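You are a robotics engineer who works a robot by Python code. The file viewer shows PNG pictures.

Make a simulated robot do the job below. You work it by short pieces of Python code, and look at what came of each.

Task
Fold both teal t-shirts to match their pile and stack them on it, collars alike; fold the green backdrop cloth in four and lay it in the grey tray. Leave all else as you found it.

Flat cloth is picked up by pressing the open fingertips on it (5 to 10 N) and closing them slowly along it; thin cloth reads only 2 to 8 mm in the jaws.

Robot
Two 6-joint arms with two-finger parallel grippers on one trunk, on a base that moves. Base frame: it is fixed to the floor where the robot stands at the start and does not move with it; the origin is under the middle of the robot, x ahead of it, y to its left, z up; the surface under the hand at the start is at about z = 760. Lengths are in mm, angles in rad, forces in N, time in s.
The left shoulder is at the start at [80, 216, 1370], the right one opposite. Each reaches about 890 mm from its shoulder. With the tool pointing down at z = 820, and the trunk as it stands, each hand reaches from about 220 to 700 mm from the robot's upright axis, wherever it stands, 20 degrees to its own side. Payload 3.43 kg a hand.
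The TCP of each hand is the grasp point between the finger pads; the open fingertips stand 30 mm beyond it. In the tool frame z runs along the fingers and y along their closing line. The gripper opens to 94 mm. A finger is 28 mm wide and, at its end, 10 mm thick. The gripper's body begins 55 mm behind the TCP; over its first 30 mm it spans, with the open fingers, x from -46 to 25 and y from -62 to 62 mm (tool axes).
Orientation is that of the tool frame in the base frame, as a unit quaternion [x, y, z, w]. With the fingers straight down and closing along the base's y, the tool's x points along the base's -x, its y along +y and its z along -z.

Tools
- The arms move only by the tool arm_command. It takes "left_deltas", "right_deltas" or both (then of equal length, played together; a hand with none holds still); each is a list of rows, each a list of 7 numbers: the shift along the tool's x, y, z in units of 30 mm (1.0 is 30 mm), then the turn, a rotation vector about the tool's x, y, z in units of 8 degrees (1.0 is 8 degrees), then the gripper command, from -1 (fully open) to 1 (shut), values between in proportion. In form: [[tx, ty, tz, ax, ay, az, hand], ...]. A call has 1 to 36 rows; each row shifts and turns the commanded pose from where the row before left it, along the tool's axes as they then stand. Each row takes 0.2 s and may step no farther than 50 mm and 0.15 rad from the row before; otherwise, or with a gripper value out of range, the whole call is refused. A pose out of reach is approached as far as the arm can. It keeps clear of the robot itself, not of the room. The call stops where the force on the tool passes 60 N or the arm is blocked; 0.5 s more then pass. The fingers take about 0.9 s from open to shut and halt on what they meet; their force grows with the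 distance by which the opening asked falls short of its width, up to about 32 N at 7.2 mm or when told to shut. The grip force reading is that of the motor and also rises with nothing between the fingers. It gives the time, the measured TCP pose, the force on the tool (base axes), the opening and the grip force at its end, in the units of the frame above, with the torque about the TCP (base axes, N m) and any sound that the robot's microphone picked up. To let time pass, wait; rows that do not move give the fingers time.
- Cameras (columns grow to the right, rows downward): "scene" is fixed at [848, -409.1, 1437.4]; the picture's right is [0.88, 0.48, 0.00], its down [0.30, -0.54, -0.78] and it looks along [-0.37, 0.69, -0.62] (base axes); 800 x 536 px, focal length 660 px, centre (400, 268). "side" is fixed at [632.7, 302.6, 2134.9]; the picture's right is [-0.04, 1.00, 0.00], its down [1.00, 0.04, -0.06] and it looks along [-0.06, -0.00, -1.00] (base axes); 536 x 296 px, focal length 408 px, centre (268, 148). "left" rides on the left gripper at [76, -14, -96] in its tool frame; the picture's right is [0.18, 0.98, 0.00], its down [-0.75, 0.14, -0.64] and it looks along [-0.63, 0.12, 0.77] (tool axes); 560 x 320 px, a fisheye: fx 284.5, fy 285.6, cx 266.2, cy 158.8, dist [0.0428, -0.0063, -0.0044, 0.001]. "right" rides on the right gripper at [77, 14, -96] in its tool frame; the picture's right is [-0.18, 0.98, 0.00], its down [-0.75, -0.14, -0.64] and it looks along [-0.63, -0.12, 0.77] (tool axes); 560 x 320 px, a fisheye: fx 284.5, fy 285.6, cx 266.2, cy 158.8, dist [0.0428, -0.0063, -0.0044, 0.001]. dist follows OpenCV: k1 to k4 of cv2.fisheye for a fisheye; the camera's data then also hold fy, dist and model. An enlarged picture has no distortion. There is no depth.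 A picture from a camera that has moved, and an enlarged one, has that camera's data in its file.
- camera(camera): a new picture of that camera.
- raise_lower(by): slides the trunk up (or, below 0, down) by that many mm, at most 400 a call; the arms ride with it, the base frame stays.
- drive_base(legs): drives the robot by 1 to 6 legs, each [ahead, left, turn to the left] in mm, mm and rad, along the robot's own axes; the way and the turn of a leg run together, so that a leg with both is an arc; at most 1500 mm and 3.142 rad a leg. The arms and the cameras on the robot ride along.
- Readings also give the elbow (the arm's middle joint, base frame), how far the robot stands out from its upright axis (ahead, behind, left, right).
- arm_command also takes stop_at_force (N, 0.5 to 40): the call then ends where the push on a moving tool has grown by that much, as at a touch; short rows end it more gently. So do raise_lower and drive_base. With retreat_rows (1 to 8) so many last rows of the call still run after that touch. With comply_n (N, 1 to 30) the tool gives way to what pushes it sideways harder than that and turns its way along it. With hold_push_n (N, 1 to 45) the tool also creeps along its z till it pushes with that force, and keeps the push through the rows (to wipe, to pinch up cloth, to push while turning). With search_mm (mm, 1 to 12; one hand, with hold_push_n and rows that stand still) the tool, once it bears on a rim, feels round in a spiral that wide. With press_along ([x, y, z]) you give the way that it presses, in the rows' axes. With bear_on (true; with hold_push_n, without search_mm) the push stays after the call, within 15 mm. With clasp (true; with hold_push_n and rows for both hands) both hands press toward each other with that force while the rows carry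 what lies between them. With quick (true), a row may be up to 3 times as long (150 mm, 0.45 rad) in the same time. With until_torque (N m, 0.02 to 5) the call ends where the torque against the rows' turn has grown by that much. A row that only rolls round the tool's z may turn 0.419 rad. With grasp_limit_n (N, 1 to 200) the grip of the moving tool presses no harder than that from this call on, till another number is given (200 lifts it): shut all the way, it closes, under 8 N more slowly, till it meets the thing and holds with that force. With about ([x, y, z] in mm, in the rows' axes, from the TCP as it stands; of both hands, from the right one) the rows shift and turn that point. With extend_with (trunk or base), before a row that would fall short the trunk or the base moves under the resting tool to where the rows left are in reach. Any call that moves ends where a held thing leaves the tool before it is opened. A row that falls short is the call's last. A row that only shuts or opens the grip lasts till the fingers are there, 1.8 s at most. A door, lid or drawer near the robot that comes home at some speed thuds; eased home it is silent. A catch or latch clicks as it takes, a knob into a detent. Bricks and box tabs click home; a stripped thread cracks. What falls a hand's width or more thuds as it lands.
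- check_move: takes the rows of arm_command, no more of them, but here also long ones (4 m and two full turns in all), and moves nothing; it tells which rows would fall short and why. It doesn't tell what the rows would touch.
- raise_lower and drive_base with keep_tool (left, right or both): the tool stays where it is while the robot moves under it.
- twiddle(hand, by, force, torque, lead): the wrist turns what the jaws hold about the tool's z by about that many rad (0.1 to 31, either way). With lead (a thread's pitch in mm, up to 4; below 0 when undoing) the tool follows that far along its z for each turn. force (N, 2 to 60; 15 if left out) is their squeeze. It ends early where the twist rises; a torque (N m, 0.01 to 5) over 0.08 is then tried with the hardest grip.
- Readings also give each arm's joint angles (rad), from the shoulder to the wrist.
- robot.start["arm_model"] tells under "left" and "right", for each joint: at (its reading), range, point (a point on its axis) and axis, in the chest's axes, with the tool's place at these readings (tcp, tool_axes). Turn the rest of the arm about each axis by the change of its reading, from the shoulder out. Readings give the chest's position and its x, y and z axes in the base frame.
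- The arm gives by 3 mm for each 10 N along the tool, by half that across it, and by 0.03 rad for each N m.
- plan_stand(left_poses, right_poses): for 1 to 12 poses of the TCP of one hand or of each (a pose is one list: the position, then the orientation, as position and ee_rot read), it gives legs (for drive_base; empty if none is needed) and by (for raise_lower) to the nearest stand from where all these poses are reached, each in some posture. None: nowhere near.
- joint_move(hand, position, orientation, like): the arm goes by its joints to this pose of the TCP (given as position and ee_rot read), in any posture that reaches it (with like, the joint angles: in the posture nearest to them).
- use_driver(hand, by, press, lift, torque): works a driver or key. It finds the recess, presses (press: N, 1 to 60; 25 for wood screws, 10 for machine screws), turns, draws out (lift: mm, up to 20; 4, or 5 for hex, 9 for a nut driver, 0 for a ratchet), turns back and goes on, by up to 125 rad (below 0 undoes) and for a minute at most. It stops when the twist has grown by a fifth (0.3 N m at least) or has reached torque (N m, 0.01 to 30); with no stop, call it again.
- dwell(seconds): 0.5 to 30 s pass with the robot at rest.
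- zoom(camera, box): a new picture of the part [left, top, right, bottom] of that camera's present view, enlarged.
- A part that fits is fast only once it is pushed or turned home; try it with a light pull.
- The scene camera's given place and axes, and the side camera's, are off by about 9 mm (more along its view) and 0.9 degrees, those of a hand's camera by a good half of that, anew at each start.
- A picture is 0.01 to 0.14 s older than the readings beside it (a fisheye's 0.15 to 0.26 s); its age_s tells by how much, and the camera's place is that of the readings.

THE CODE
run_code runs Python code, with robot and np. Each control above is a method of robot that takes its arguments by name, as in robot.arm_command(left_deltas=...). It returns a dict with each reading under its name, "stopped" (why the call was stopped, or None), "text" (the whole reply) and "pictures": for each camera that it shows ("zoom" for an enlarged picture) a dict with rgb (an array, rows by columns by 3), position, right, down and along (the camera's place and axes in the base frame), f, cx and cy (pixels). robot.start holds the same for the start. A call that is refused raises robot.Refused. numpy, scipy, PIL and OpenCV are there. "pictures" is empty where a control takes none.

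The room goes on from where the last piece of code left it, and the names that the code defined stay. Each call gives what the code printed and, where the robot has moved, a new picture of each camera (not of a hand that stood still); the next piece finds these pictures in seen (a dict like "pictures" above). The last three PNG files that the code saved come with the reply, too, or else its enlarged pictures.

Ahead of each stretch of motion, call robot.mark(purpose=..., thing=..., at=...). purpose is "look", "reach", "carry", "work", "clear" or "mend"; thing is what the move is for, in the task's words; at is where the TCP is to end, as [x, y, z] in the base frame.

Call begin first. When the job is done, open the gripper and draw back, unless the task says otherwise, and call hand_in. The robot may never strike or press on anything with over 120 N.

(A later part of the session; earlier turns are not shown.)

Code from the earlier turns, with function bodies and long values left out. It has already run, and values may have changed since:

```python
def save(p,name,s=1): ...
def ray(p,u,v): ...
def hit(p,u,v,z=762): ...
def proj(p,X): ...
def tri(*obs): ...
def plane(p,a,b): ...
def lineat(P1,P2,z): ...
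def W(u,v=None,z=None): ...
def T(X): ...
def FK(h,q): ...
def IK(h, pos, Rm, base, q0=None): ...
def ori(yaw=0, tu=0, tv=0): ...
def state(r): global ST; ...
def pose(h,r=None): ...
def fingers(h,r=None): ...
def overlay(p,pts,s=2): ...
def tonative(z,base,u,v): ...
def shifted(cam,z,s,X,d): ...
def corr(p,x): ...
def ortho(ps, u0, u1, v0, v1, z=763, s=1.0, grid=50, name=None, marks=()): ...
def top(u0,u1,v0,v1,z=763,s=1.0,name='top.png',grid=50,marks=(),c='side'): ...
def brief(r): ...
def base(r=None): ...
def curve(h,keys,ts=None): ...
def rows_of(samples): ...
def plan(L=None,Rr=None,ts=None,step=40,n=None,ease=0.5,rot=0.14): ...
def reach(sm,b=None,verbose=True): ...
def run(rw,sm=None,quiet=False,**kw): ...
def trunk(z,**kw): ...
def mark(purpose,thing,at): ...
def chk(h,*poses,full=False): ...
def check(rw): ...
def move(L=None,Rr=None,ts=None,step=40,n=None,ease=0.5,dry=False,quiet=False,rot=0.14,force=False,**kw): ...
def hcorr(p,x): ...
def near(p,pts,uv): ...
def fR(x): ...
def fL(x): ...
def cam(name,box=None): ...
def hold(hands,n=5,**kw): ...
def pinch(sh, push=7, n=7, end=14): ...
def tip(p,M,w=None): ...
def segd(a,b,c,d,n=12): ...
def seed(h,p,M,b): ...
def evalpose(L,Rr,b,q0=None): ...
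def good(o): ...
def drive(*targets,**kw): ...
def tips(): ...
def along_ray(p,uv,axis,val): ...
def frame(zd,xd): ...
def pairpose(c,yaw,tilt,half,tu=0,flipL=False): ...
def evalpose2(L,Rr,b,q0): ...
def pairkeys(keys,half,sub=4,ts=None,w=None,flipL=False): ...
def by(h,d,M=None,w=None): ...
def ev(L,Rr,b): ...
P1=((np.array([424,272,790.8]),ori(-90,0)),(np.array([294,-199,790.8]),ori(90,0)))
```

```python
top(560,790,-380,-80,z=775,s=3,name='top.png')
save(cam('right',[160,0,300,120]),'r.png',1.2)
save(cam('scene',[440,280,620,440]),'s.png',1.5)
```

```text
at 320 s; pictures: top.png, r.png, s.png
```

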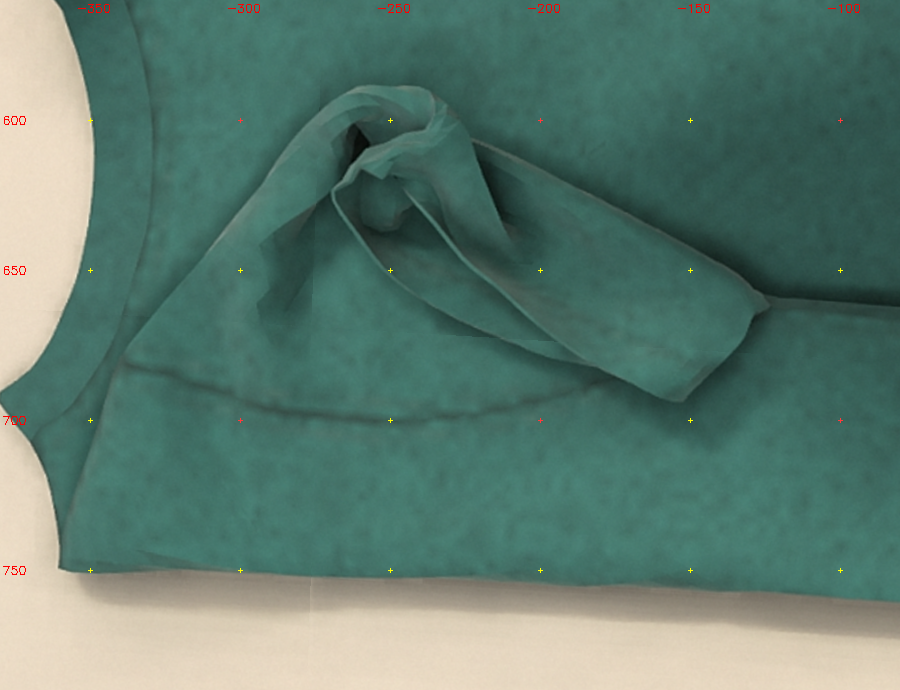

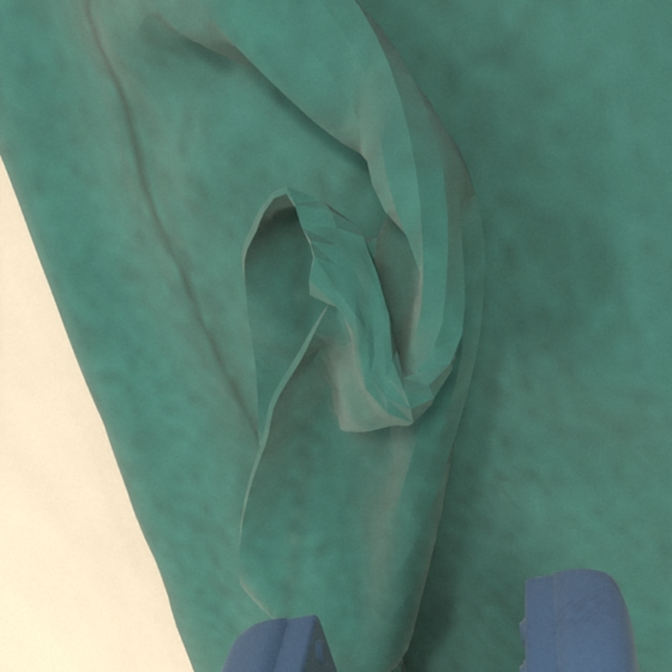

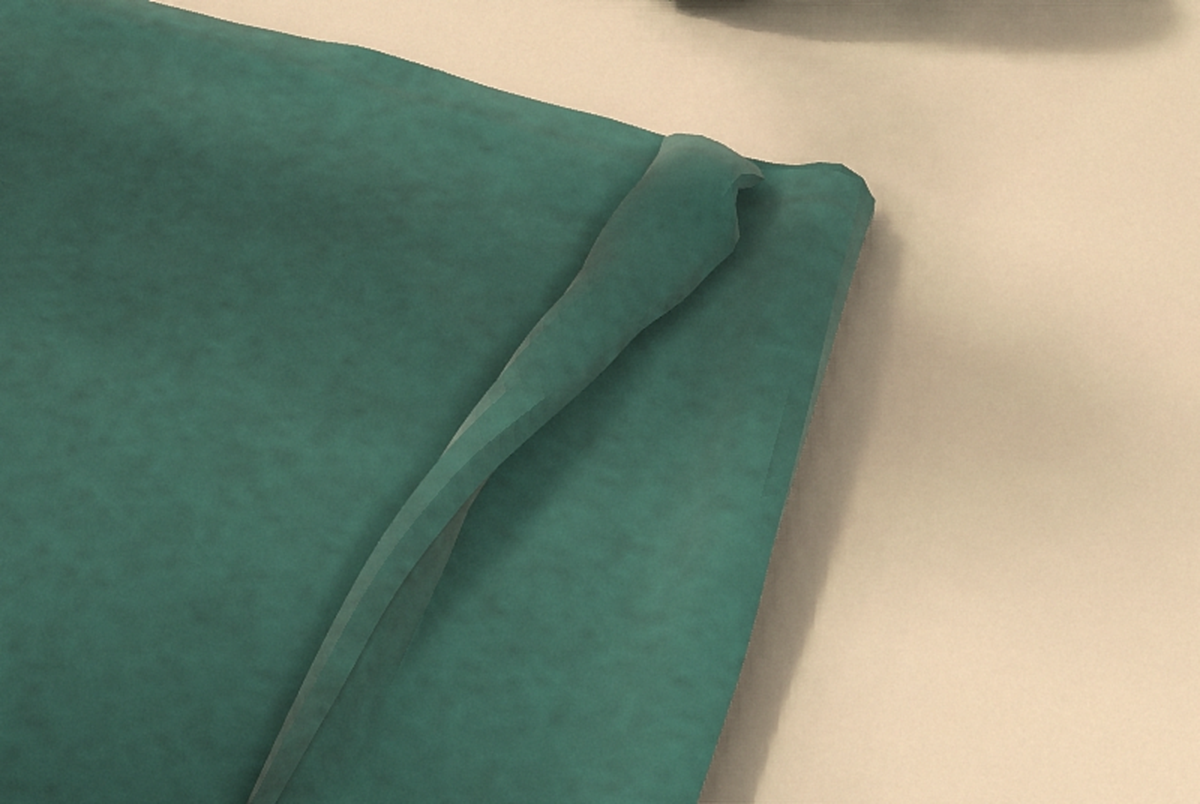

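```python
ps=cam('scene',[440,280,620,440]); pr=cam('right',[160,0,300,120])
print(ps['rgb'].shape,pr['rgb'].shape)
pt=cam('side',[240,165,300,215]); save(pt,'t1.png',2)
pt2=cam('side',[85,150,170,215]); save(pt2,'t2.png',2)
pl=cam('left',[230,0,340,90]); save(pl,'l.png',1.5)
print(pt['rgb'].shape,pt2['rgb'].shape,pl['rgb'].shape)
```

```text
(536, 800, 3) (560, 560, 3)
(296, 536, 3) (296, 536, 3) (560, 560, 3)
at 320 s; pictures: t1.png, t2.png, l.png
```

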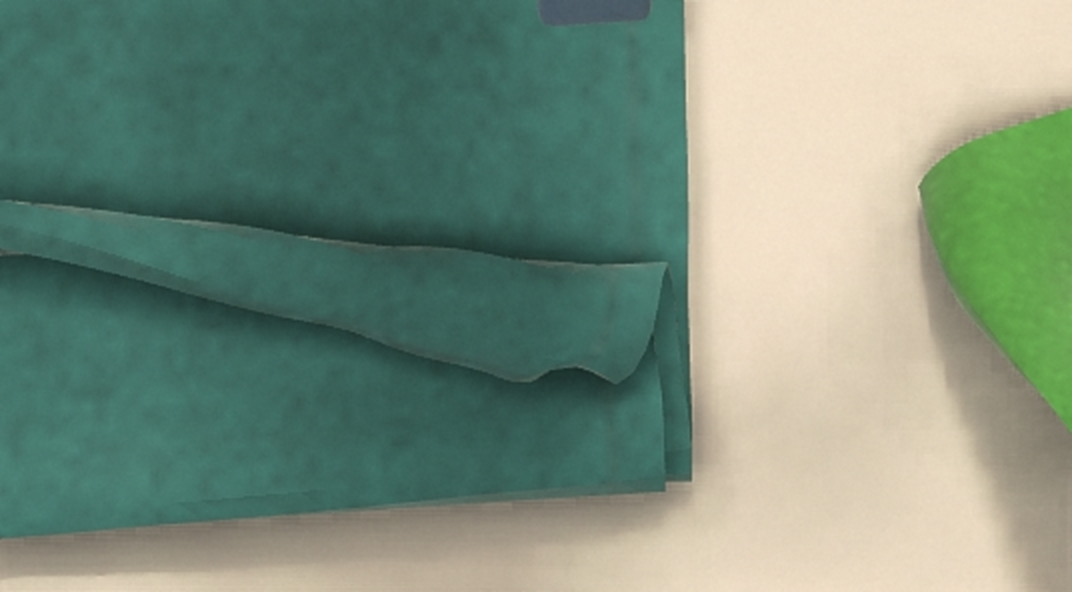

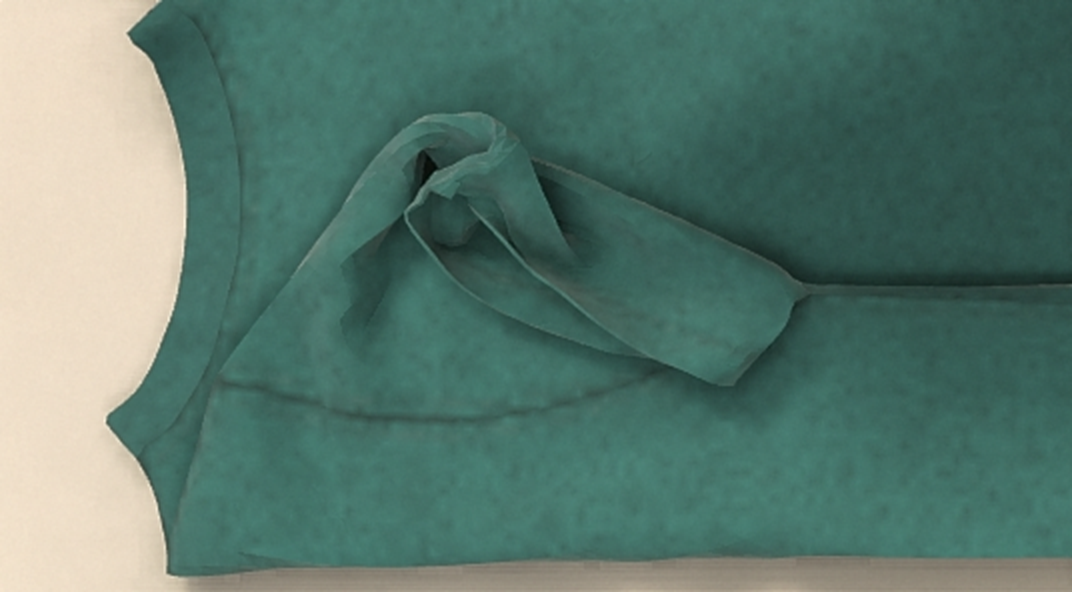

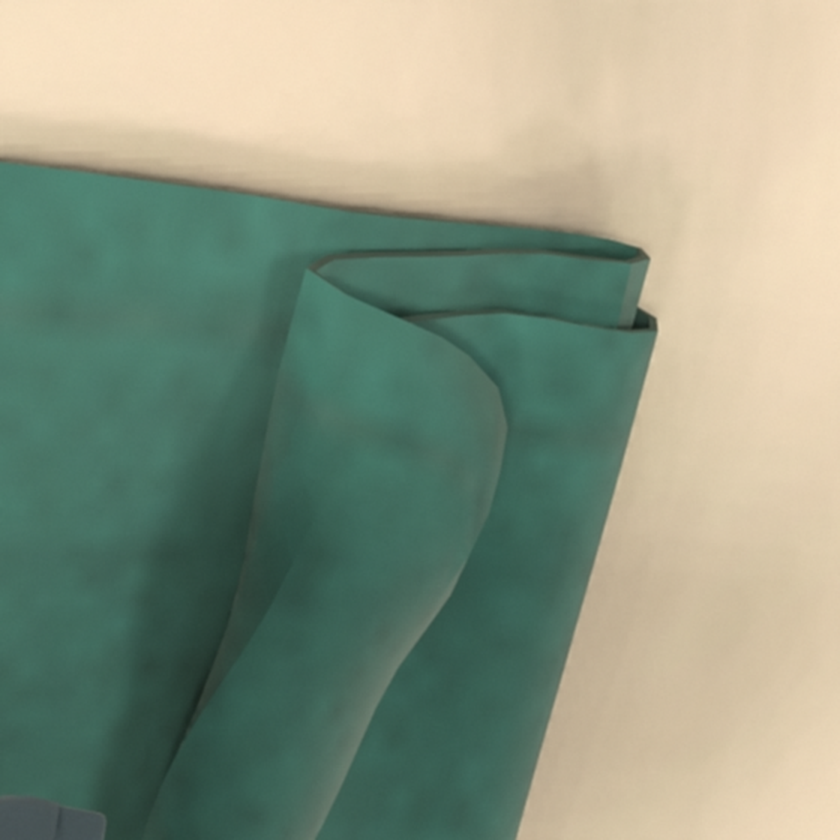

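```python
def TR(*o):
    X,e=tri(*o); return np.round(T(X),1),e
print('hem curl corner',TR((ps,763/1.5,177/1.5),(pt,617/2,383/2)))
print('hem curl edge',TR((ps,738/1.5,240/1.5),(pt,528/2,381/2)))
print('curl foot',TR((pl,308/1.5,268/1.5),(pt,667/2,263/2)))
print('fold top',TR((pl,657/1.5,330/1.5),(pt,665/2,491/2)))
print('fold top2',TR((pl,649/1.5,258/1.5),(pt,691/2,480/2)))
print('sleeve a',TR((pr,288/1.2,188/1.2),(pt2,406/2,213/2)))
print('sleeve b',TR((pr,263/1.2,443/1.2),(pt2,648/2,357/2)))
print('sleeve c',TR((pr,410/1.2,424/1.2),(pt2,515/2,140/2)))
print('sleeve d',TR((pr,328/1.2,306/1.2),(pt2,470/2,200/2)))
print('sleeve e',TR((pr,342/1.2,430/1.2),(pt2,568/2,250/2)))
```

```text
hem curl corner (array([735.8, 269.4, 778.3]), [0.0, 0.0])
hem curl edge (array([734.2, 244.6, 774. ]), [0.3, 0.3])
curl foot (array([703.4, 285.5, 770.2]), [0.2, 0.2])
fold top (array([766.6, 280. , 772.4]), [1.1, 1.1])
fold top2 (array([764.5, 288.1, 768.9]), [0.6, 0.6])
sleeve a (array([ 624.1, -262.3,  793.3]), [0.0, 0.0])
sleeve b (array([ 684.3, -189.5,  767.8]), [4.8, 4.8])
sleeve c (array([ 600.5, -219.9,  799.8]), [0.1, 0.1])
sleeve d (array([ 621.2, -239.7,  793.4]), [0.7, 0.7])
sleeve e (array([ 640.5, -207.7,  782.5]), [0.6, 0.6])
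at 320 s; pictures: none, as the robot has not moved
```

```python
mark('work','teal t-shirt: smooth out the curled sleeve and hem edge',(520,-222,812))
Lk=[tip((740,258,835),ori(-90,26),14),tip((765,255,795),ori(-90,24),14),tip((760,255,780.5),ori(-90,23),14),tip((725,255,780.5),ori(-90,20),14),tip((690,256,783),ori(-90,16),14),tip((660,258,790),ori(-90,14),14)]
Rk=[tip((660,-238,845),ori(90,20),14),tip((692,-240,800),ori(90,15),14),tip((684,-240,782),ori(90,13),14),tip((625,-236,781),ori(90,8),14),tip((565,-228,781),ori(90,6),14),tip((510,-220,786),ori(90,6),14)]
ts=[4,6,7.5,10.5,13.5,16]
move(L=Lk,Rr=Rk,ts=ts,n=22,ease=0.2,dry=True)
print(ev((np.array([424,272,840.]),ori(-90,0)),(np.array([294,-199,840.]),ori(90,0)),base()),ev(*P1,base()))
```

```text
check: 22 left hand would fall short: row 10 (row 10: the arm is stretched; short by 9.0 mm and 0.017 rad; another posture of the arm reaches the last pose; with extend_with the robot looks for a place from which the rows are in reach)
 reach left n 22 err [ 0  0  0  0  0  0  0  0  0  0  2  0  2  8 14 18 22 26 30 34 39 44 48] elbow zmin 962 q [ 0.06  1.11  0.    0.03  0.02 -1.06 -1.65]
 reach right n 22 err 0 elbow zmin 938 q [ 0.03  0.22  0.    1.67  0.   -1.79 -1.59]
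(True, {'left': (1, 131, 293, 943), 'right': (1, 101, 247, 942)}) (True, {'left': (0, 124, 291, 941), 'right': (0, 101, 243, 944)})
at 320 s; pictures: scene, side
```

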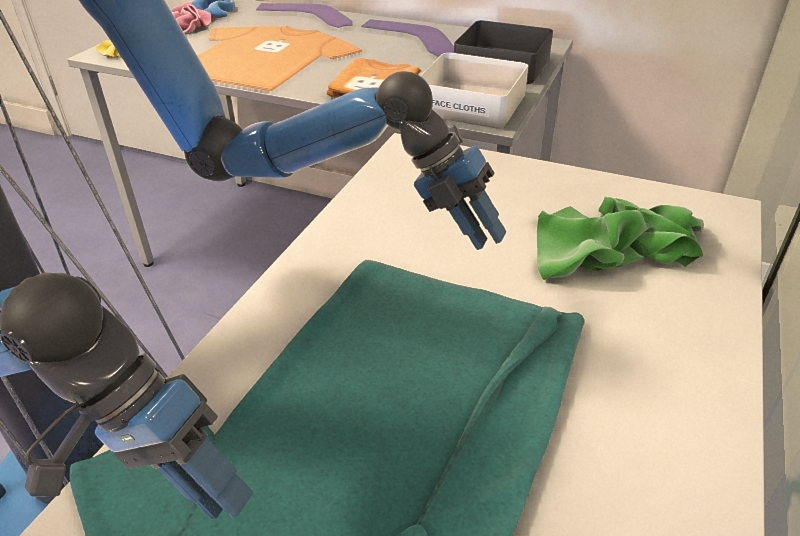

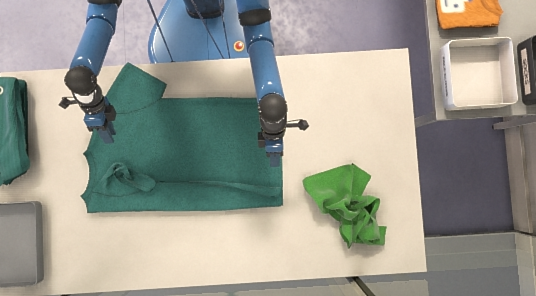

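```python
Lk=[tip((738,258,835),ori(-90,32),13),tip((763,255,795),ori(-90,30),13),tip((758,255,781.5),ori(-90,29),13),tip((725,255,781),ori(-90,24),13),tip((690,256,783),ori(-90,19),13),tip((660,258,790),ori(-90,16),13)]
move(L=Lk,Rr=Rk,ts=ts,n=22,ease=0.2)
mark('reach','teal t-shirt: near sleeve tip and near hem corner',(294,-199,791))
move(L=[((560,266,850),ori(-90,8),24),((424,272,835),ori(-90,0),34)],Rr=[((420,-210,850),ori(90,3),24),((294,-199,835),ori(90,0),34)],step=40,ease=0.4)
top(200,900,-480,400,z=770,s=1.2,name='top.png')
```

```text
t=324.4 stopped=None base=[ -25.29    5.4     0.01 1299.9 ]
 left p=[651.6 258.  819.5] z=[ 0.28  0.   -0.96] y=[0.96 0.   0.28] F=[-0.3 -2.  -0.4] w=12.7 gf=0.1 q=[ 0.07  0.56  0.    1.14  0.02 -1.41 -1.65]
 right p=[ 506.5 -219.9  816.5] z=[ 0.11  0.   -0.99] y=[-0.99  0.   -0.11] F=[ 1.9 -0.5  1.1] w=13.5 gf=0.0 q=[ 0.02  0.22  0.    1.67  0.   -1.79 -1.58]
  left joints allow a turn about the tool's z of: [1.222, -4.538] | right joints allow a turn about the tool's z of: [4.538, -1.396]
check: 7 right hand would fall short: row 4 (row 4: joint 5 at its end (1 is at the shoulder); short by 13.0 mm and 0.017 rad; another posture of the arm reaches the last pose; with extend_with the robot looks for a place from which the rows are in reach)
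 reach left n 7 err 0 elbow zmin 942 q [ 0.13  0.09  0.    1.91  0.   -2.   -1.71]
 reach right n 7 err [0 0 0 0 3 5 3 0] elbow zmin 936 q [-0.04 -0.28  0.    2.28 -0.   -2.   -1.53]
Traceback (most recent call last):
  File "code108", line 4, in <module>
    move(L=[((560,266,850),ori(-90,8),24),((424,272,835),ori(-90,0),34)],Rr=[((420,-210,850),ori(90,3),24),((294,-199,835),ori(90,0),34)],step=40,ease=0.4)
    ~~~~^^^^^^^^^^^^^^^^^^^^^^^^^^^^^^^^^^^^^^^^^^^^^^^^^^^^^^^^^^^^^^^^^^^^^^^^^^^^^^^^^^^^^^^^^^^^^^^^^^^^^^^^^^^^^^^^^^^^^^^^^^^^^^^^^^^^^^^^^^^^^^^^^^^
  File "code12", line 17, in move
    if not ok and not force: raise Exception('not in reach')
                             ^^^^^^^^^^^^^^^^^^^^^^^^^^^^^^^
Exception: not in reach
at 324 s; pictures: scene, right, left, side
```

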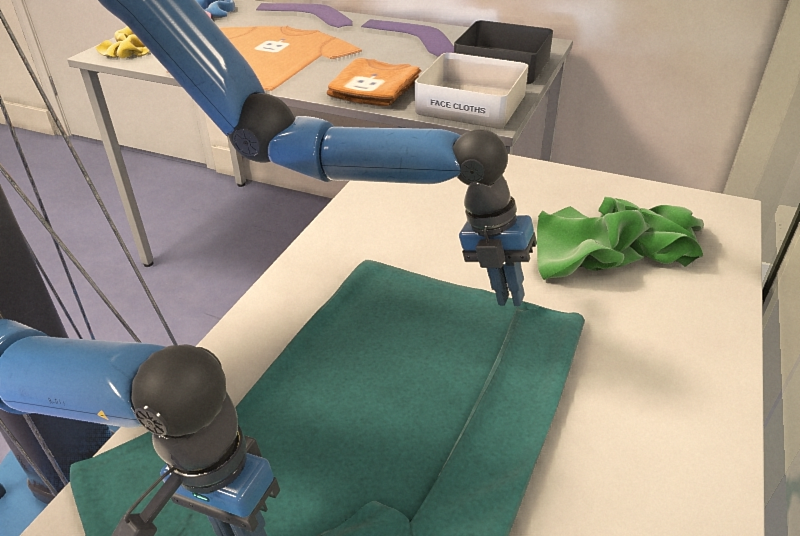

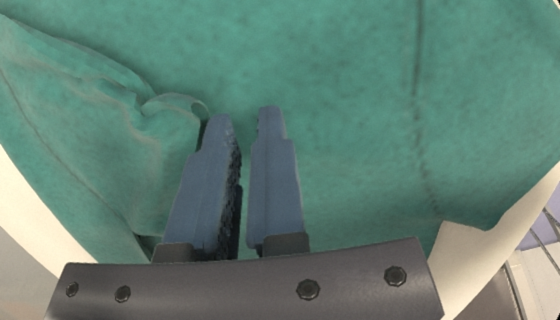

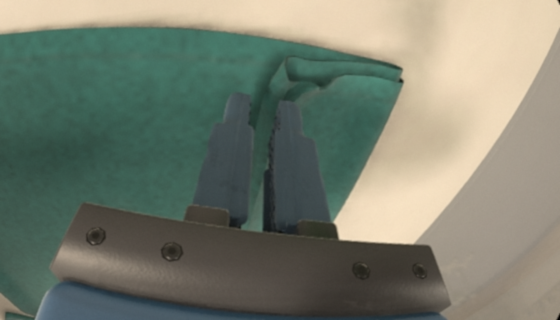

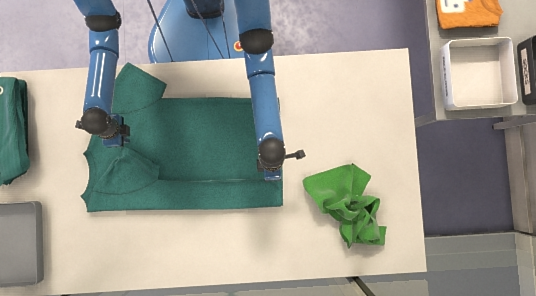

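```python
move(L=[((560,266,830),ori(-90,9),24),((424,272,815),ori(-90,0),34)],Rr=[((420,-210,826),ori(90,5),24),((294,-199,815),ori(90,0),34)],step=40,ease=0.4)
top(200,900,-480,400,z=770,s=1.2,name='top.png')
save(cam('right',[140,20,400,200]),'r.png',1.2)
save(cam('left',[140,20,400,200]),'l.png',1.2)
```

```text
t=326.5 stopped=None base=[ -25.29    5.4     0.01 1299.9 ]
 left p=[424.7 272.7 815.9] z=[ 0.  0. -1.] y=[1. 0. 0.] F=[-0.2 -0.5  0.1] w=33.8 gf=0.1 q=[ 0.14  0.08  0.    1.86  0.   -1.94 -1.72]
 right p=[ 294.4 -199.2  815.4] z=[-0. -0. -1.] y=[-1. -0.  0.] F=[ 2.5 -0.1  0.3] w=32.5 gf=0.0 q=[-0.06 -0.3   0.    2.23 -0.   -1.93 -1.5 ]
  left joints allow a turn about the tool's z of: [1.222, -4.712] | right joints allow a turn about the tool's z of: [4.363, -1.396]
at 326 s; pictures: scene, right, left, side, top.png, r.png, l.png
```

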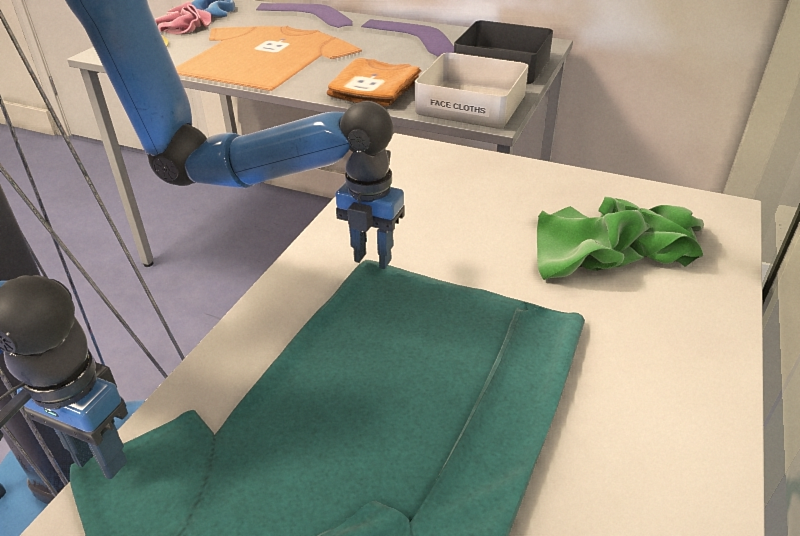

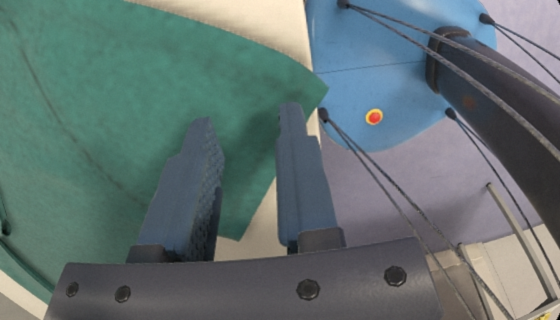

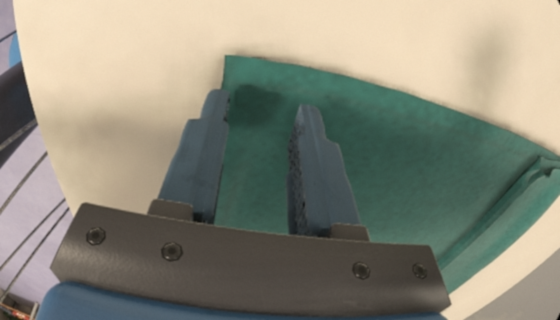

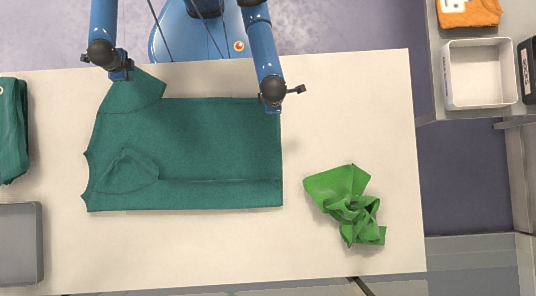

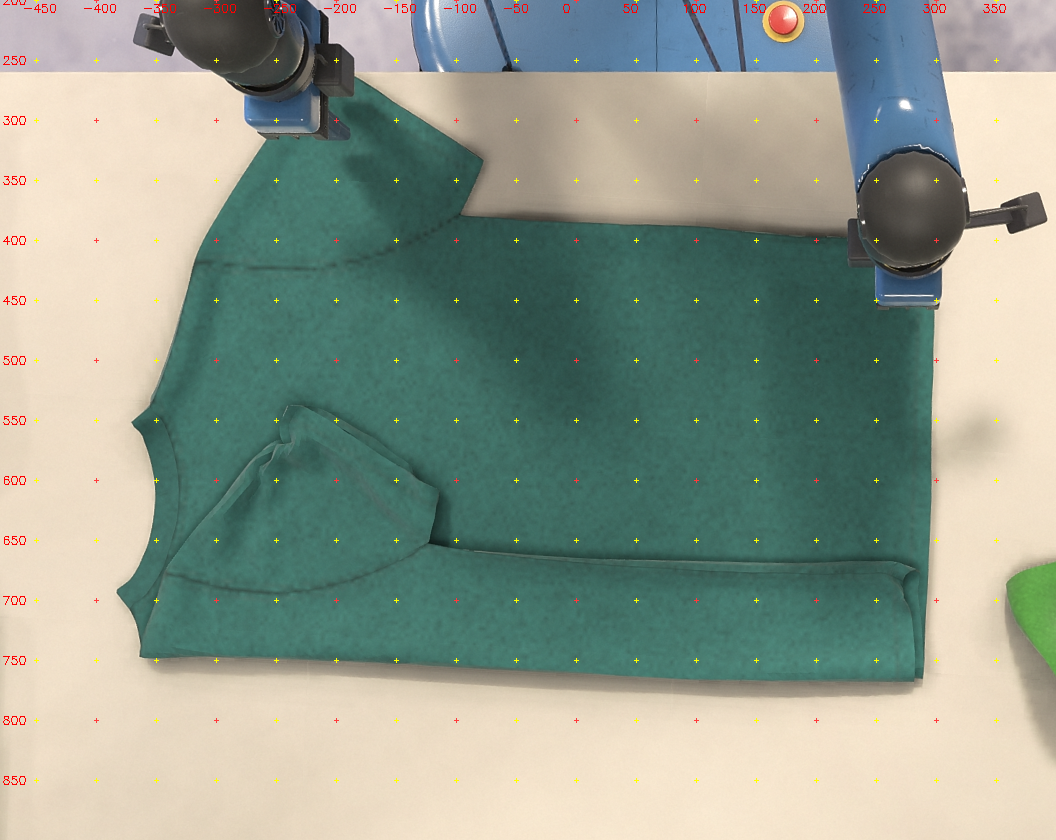

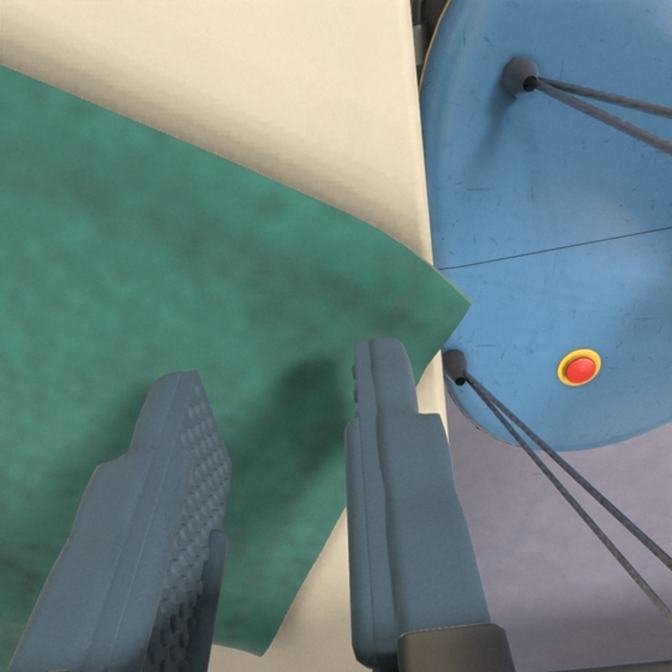

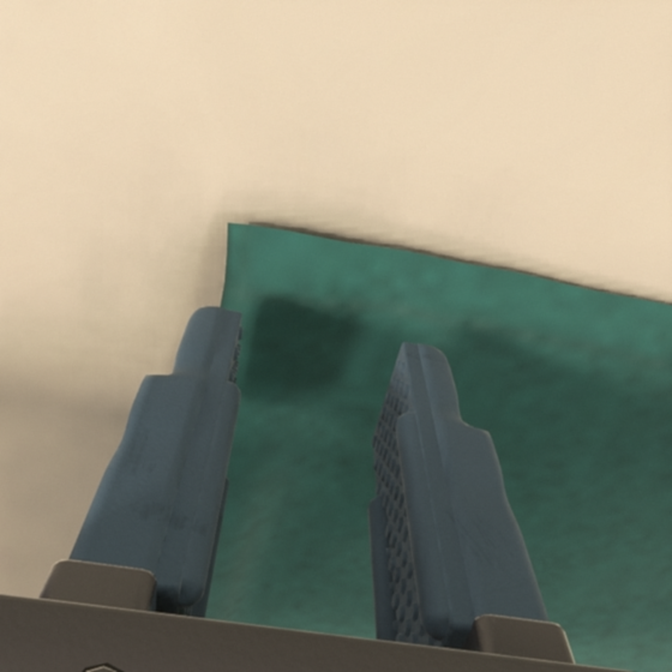

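```python
move(L=[((424,273,798),ori(-90,0),34),((424,273,790.8),ori(-90,0),34)],Rr=[((289,-202,798),ori(90,0),34),((289,-202,790.8),ori(90,0),34)],ts=[1,2],n=4,ease=0.3)
pinch({'left':(1,0,0),'right':(1,0,0)},push=None,n=5,end=16)
save(cam('right',[140,20,400,200]),'r.png',1.2)
save(cam('left',[140,20,400,200]),'l.png',1.2)
```

```text
t=327.5 stopped=None base=[ -25.29    5.4     0.01 1300.1 ]
 left p=[423.3 273.  792.5] z=[ 0.  0. -1.] y=[1. 0. 0.] F=[-0.3 -0.4  2.9] w=33.8 gf=0.6 q=[ 0.14  0.07  0.    1.8   0.   -1.86 -1.72]
 right p=[ 288.5 -201.6  793.1] z=[ 0. -0. -1.] y=[-1. -0. -0.] F=[2.1 0.1 7.4] w=32.5 gf=0.0 q=[-0.05 -0.32  0.    2.18 -0.   -1.85 -1.52]
  left joints allow a turn about the tool's z of: [1.222, -4.712] | right joints allow a turn about the tool's z of: [4.538, -1.396]
t=329.3 stopped=None base=[ -25.29    5.4     0.01 1299.9 ]
 left p=[436.6 273.1 792.7] z=[ 0.  0. -1.] y=[ 1.   -0.01  0.  ] F=[-1.8 -0.2  3.2] w=3.2 gf=32.0 q=[ 0.14  0.1   0.    1.75 -0.   -1.86 -1.72]
 right p=[ 301.7 -202.   793.1] z=[ 0.  0. -1.] y=[-1. -0.  0.] F=[-0.5 -0.2  5.6] w=2.1 gf=32.1 q=[-0.04 -0.29  0.    2.15  0.   -1.86 -1.52]
  left joints allow a turn about the tool's z of: [1.222, -4.712] | right joints allow a turn about the tool's z of: [4.538, -1.396]
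at 329 s; pictures: scene, right, left, side, r.png, l.png
```

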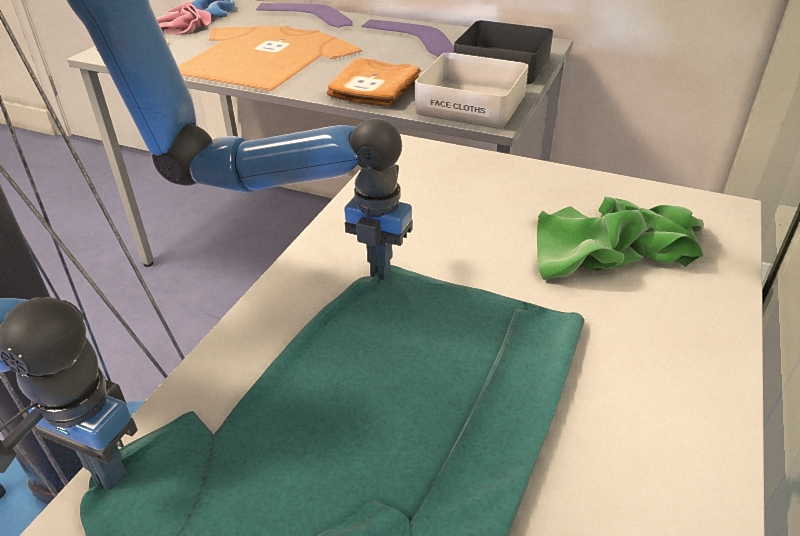

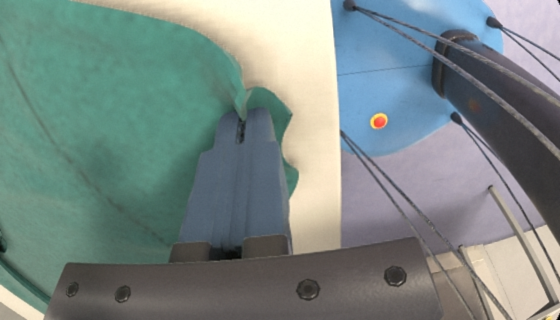

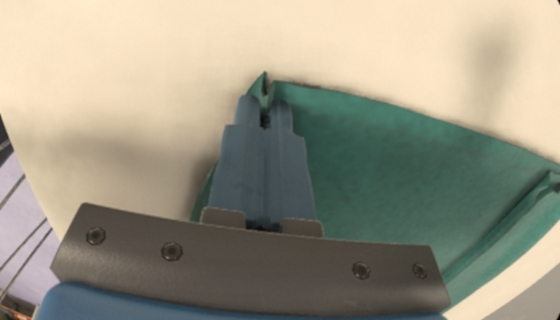

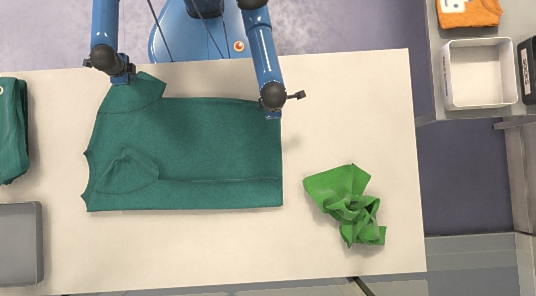

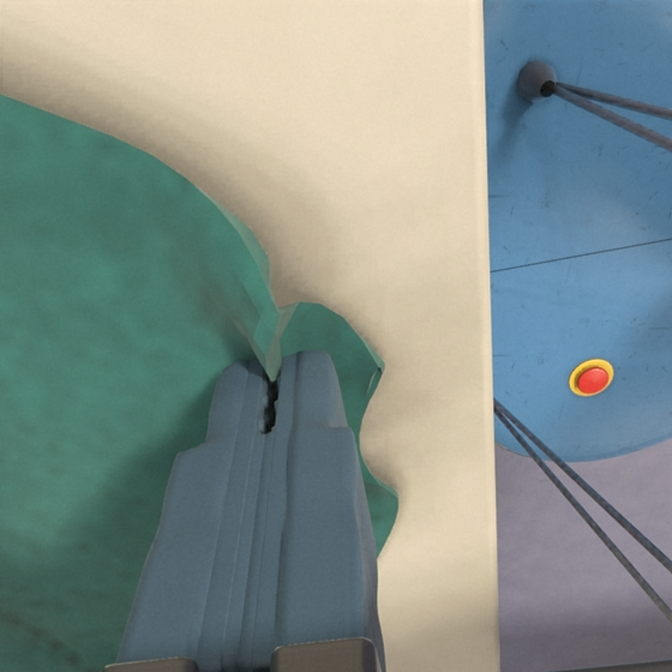

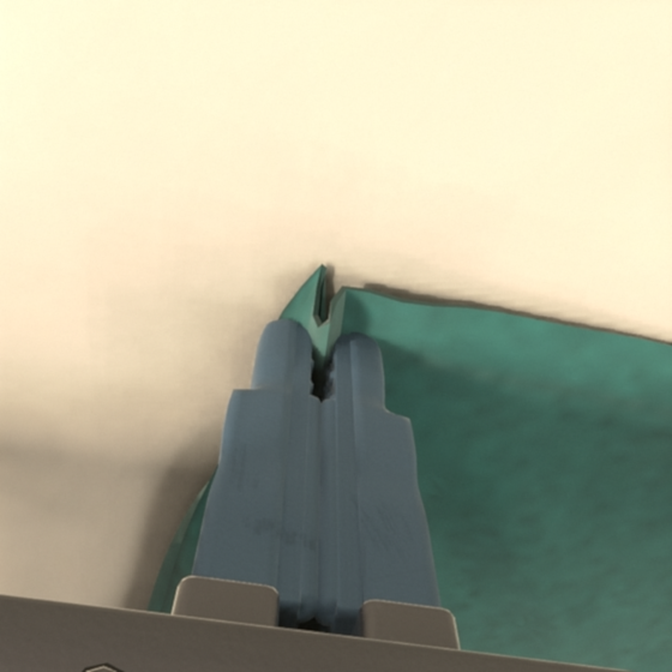

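```python
mark('work','teal t-shirt: fold the near side in',(615,-203,825))
move(L=[tip((438,273,778),ori(-90,2)),tip((441,273,792),ori(-90,2))],Rr=[tip((335,-202,808),ori(90,8)),tip((415,-202,858),ori(90,12))],step=25)
print(tips())
save(cam('scene',[0,230,500,536]),'s.png',1.3)
```

```text
t=331.3 stopped=None base=[ -25.29    5.4     0.01 1299.9 ]
 left p=[441.3 273.2 820.2] z=[ 0.03  0.   -1.  ] y=[1.   0.   0.03] F=[-1.2 -0.6 -1. ] w=3.2 gf=32.0 q=[ 0.14  0.11  0.    1.83  0.   -1.92 -1.71]
 right p=[ 410.3 -202.4  885.1] z=[ 0.21  0.   -0.98] y=[-0.98  0.01 -0.21] F=[ 4.1 -1.6  0.8] w=2.1 gf=32.2 q=[-0.03 -0.02  0.    2.19 -0.01 -1.96 -1.53]
  left joints allow a turn about the tool's z of: [1.222, -4.712] | right joints allow a turn about the tool's z of: [4.538, -1.396]
[array([442.15, 273.32, 790.21]), array([ 416.44, -202.4 ,  855.74])]
at 332 s; pictures: scene, right, left, side, s.png
```

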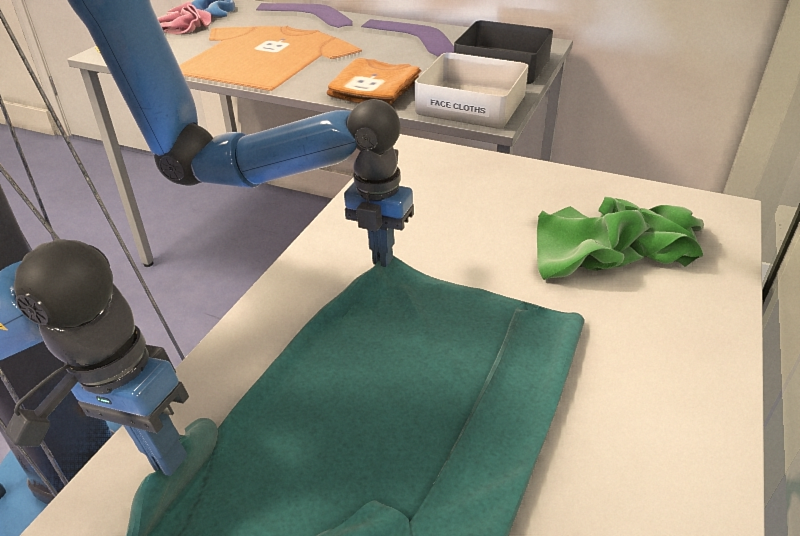

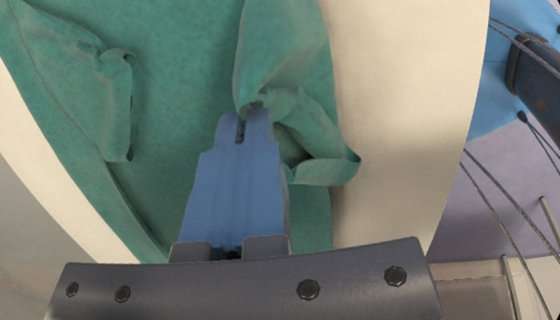

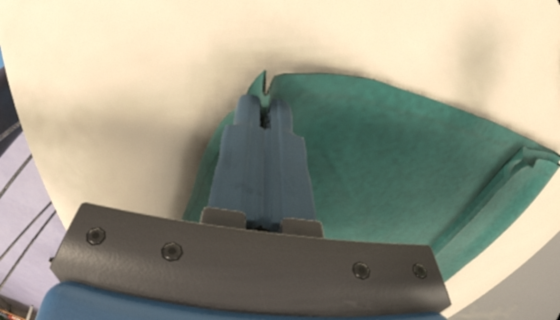

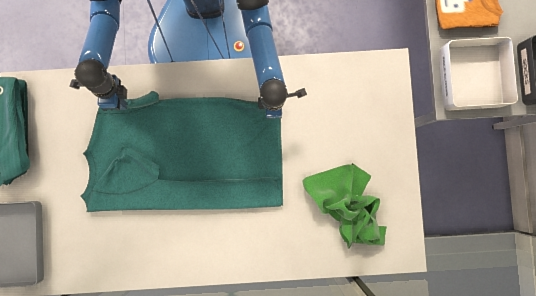

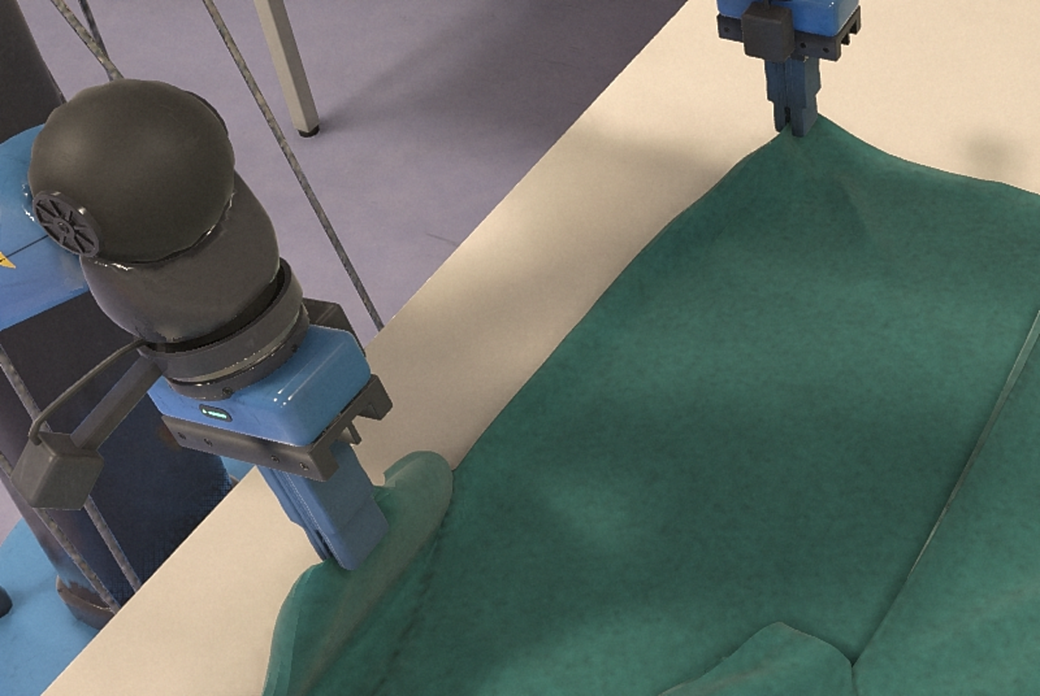

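```python
move(L=[tip((446,273,804),ori(-90,0))],Rr=[tip((452,-203,880),ori(90,14))],step=25,ease=0.2,quiet=True)
drive((45,2,0))
print(tips())
Lk=[tip((519,271,799),ori(-90,-14)),tip((521,271,787),ori(-90,-28))]
Rk=[tip((570,-206,848),ori(90,0)),tip((608,-208,797),ori(90,-16))]
move(L=Lk,Rr=Rk,step=22)
print(tips())
top(350,900,-480,400,z=770,s=1.2,name='top.png')
```

```text
t=334.7 stopped=None base=[  44.4    -2.15   -0.   1299.9 ]
 left p=[518.7 265.7 833.7] z=[-0. -0. -1.] y=[ 1. -0. -0.] F=[-0.4 -0.6 -0.4] w=3.2 gf=32.1 q=[ 0.14  0.15  0.    1.83  0.   -1.98 -1.71]
 right p=[ 514.7 -209.5  908. ] z=[ 0.24 -0.   -0.97] y=[-0.97  0.01 -0.24] F=[ 2.2 -0.3 -0.2] w=2.1 gf=31.8 q=[-0.03  0.09  0.    2.15 -0.01 -1.99 -1.54]
[array([518.64, 265.68, 803.7 ]), array([ 521.84, -209.5 ,  878.87])]
check: 8 left hand would fall short: row 2, 3, 4, 5, 6 (row 2: joint 5 at its end (1 is at the shoulder); short by 2.0 mm and 0.052 rad; the last pose is in reach with the trunk moved by 100.0 mm; with extend_with the robot looks for a place from which the rows are in reach)
right hand would fall short: row 2, 3, 4, 5 (row 2: joint 5 at its end (1 is at the shoulder); short by 7.0 mm and 0.035 rad; another posture of the arm reaches the last pose; with extend_with the robot looks for a place from which the rows are in reach)
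 reach left n 8 err [ 0  0  9 18 28 35 40 43 43] elbow zmin 947 q [ 0.11  0.47  0.    1.14 -0.07 -2.01 -1.7 ]
 reach right n 8 err [ 0  0  4  8 10 10  7  1  0] elbow zmin 942 q [-0.02  0.58  0.    1.13  0.01 -1.98 -1.55]
Traceback (most recent call last):
  File "code112", line 6, in <module>
    move(L=Lk,Rr=Rk,step=22)
    ~~~~^^^^^^^^^^^^^^^^^^^^
  File "code12", line 17, in move
    if not ok and not force: raise Exception('not in reach')
                             ^^^^^^^^^^^^^^^^^^^^^^^^^^^^^^^
Exception: not in reach
at 335 s; pictures: scene, right, left, side
```

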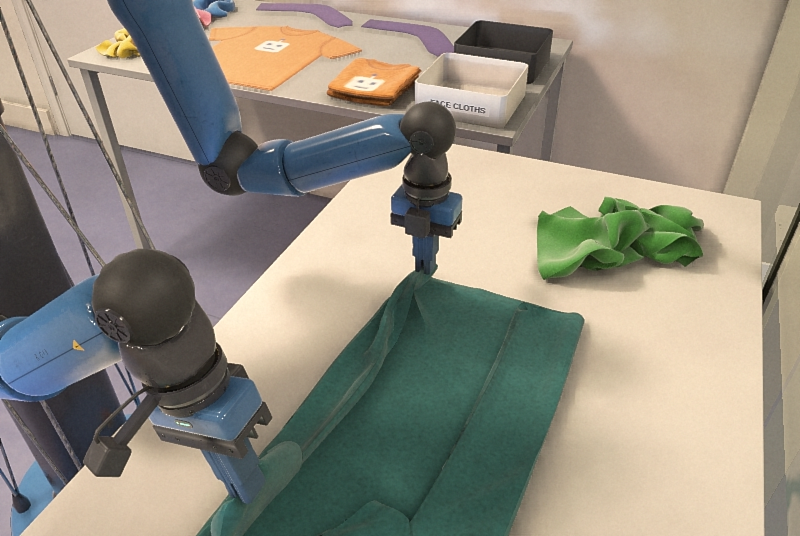

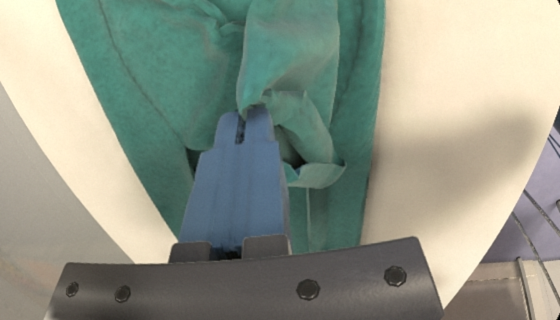

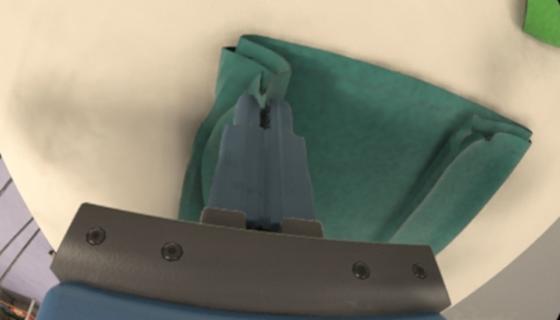

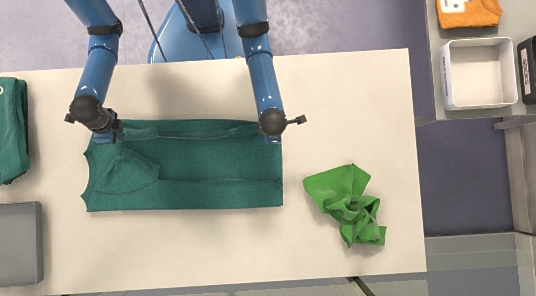

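```python
Lk=[tip((522,268,798),ori(-90,-1)),tip((527,271,784),ori(-90,-4))]
Rk=[tip((572,-208,846),ori(90,4)),tip((610,-208,797),ori(90,-5))]
move(L=Lk,Rr=Rk,step=22)
print(tips())
top(350,900,-480,400,z=770,s=1.2,name='top.png')
save(cam('right',[140,20,400,200]),'r.png',1.2)
save(cam('left',[140,20,400,200]),'l.png',1.2)
```

```text
t=336.8 stopped=None base=[  44.3    -2.15   -0.   1299.9 ]
 left p=[528.4 271.  814.4] z=[-0.06 -0.   -1.  ] y=[ 1.   -0.   -0.06] F=[-1.3  0.  -0.3] w=3.2 gf=31.8 q=[ 0.14  0.2   0.    1.7  -0.01 -1.96 -1.72]
 right p=[ 612.  -208.   827.2] z=[-0.08 -0.   -1.  ] y=[-1.   -0.    0.08] F=[ 1.5 -0.8  2.7] w=2.1 gf=32.1 q=[-0.02  0.44  0.    1.38  0.   -1.91 -1.55]
  left joints allow a turn about the tool's z of: [1.222, -4.712] | right joints allow a turn about the tool's z of: [4.538, -1.396]
[array([526.44, 270.98, 784.46]), array([ 609.57, -207.99,  797.3 ])]
at 337 s; pictures: scene, right, left, side, top.png, r.png, l.png
```

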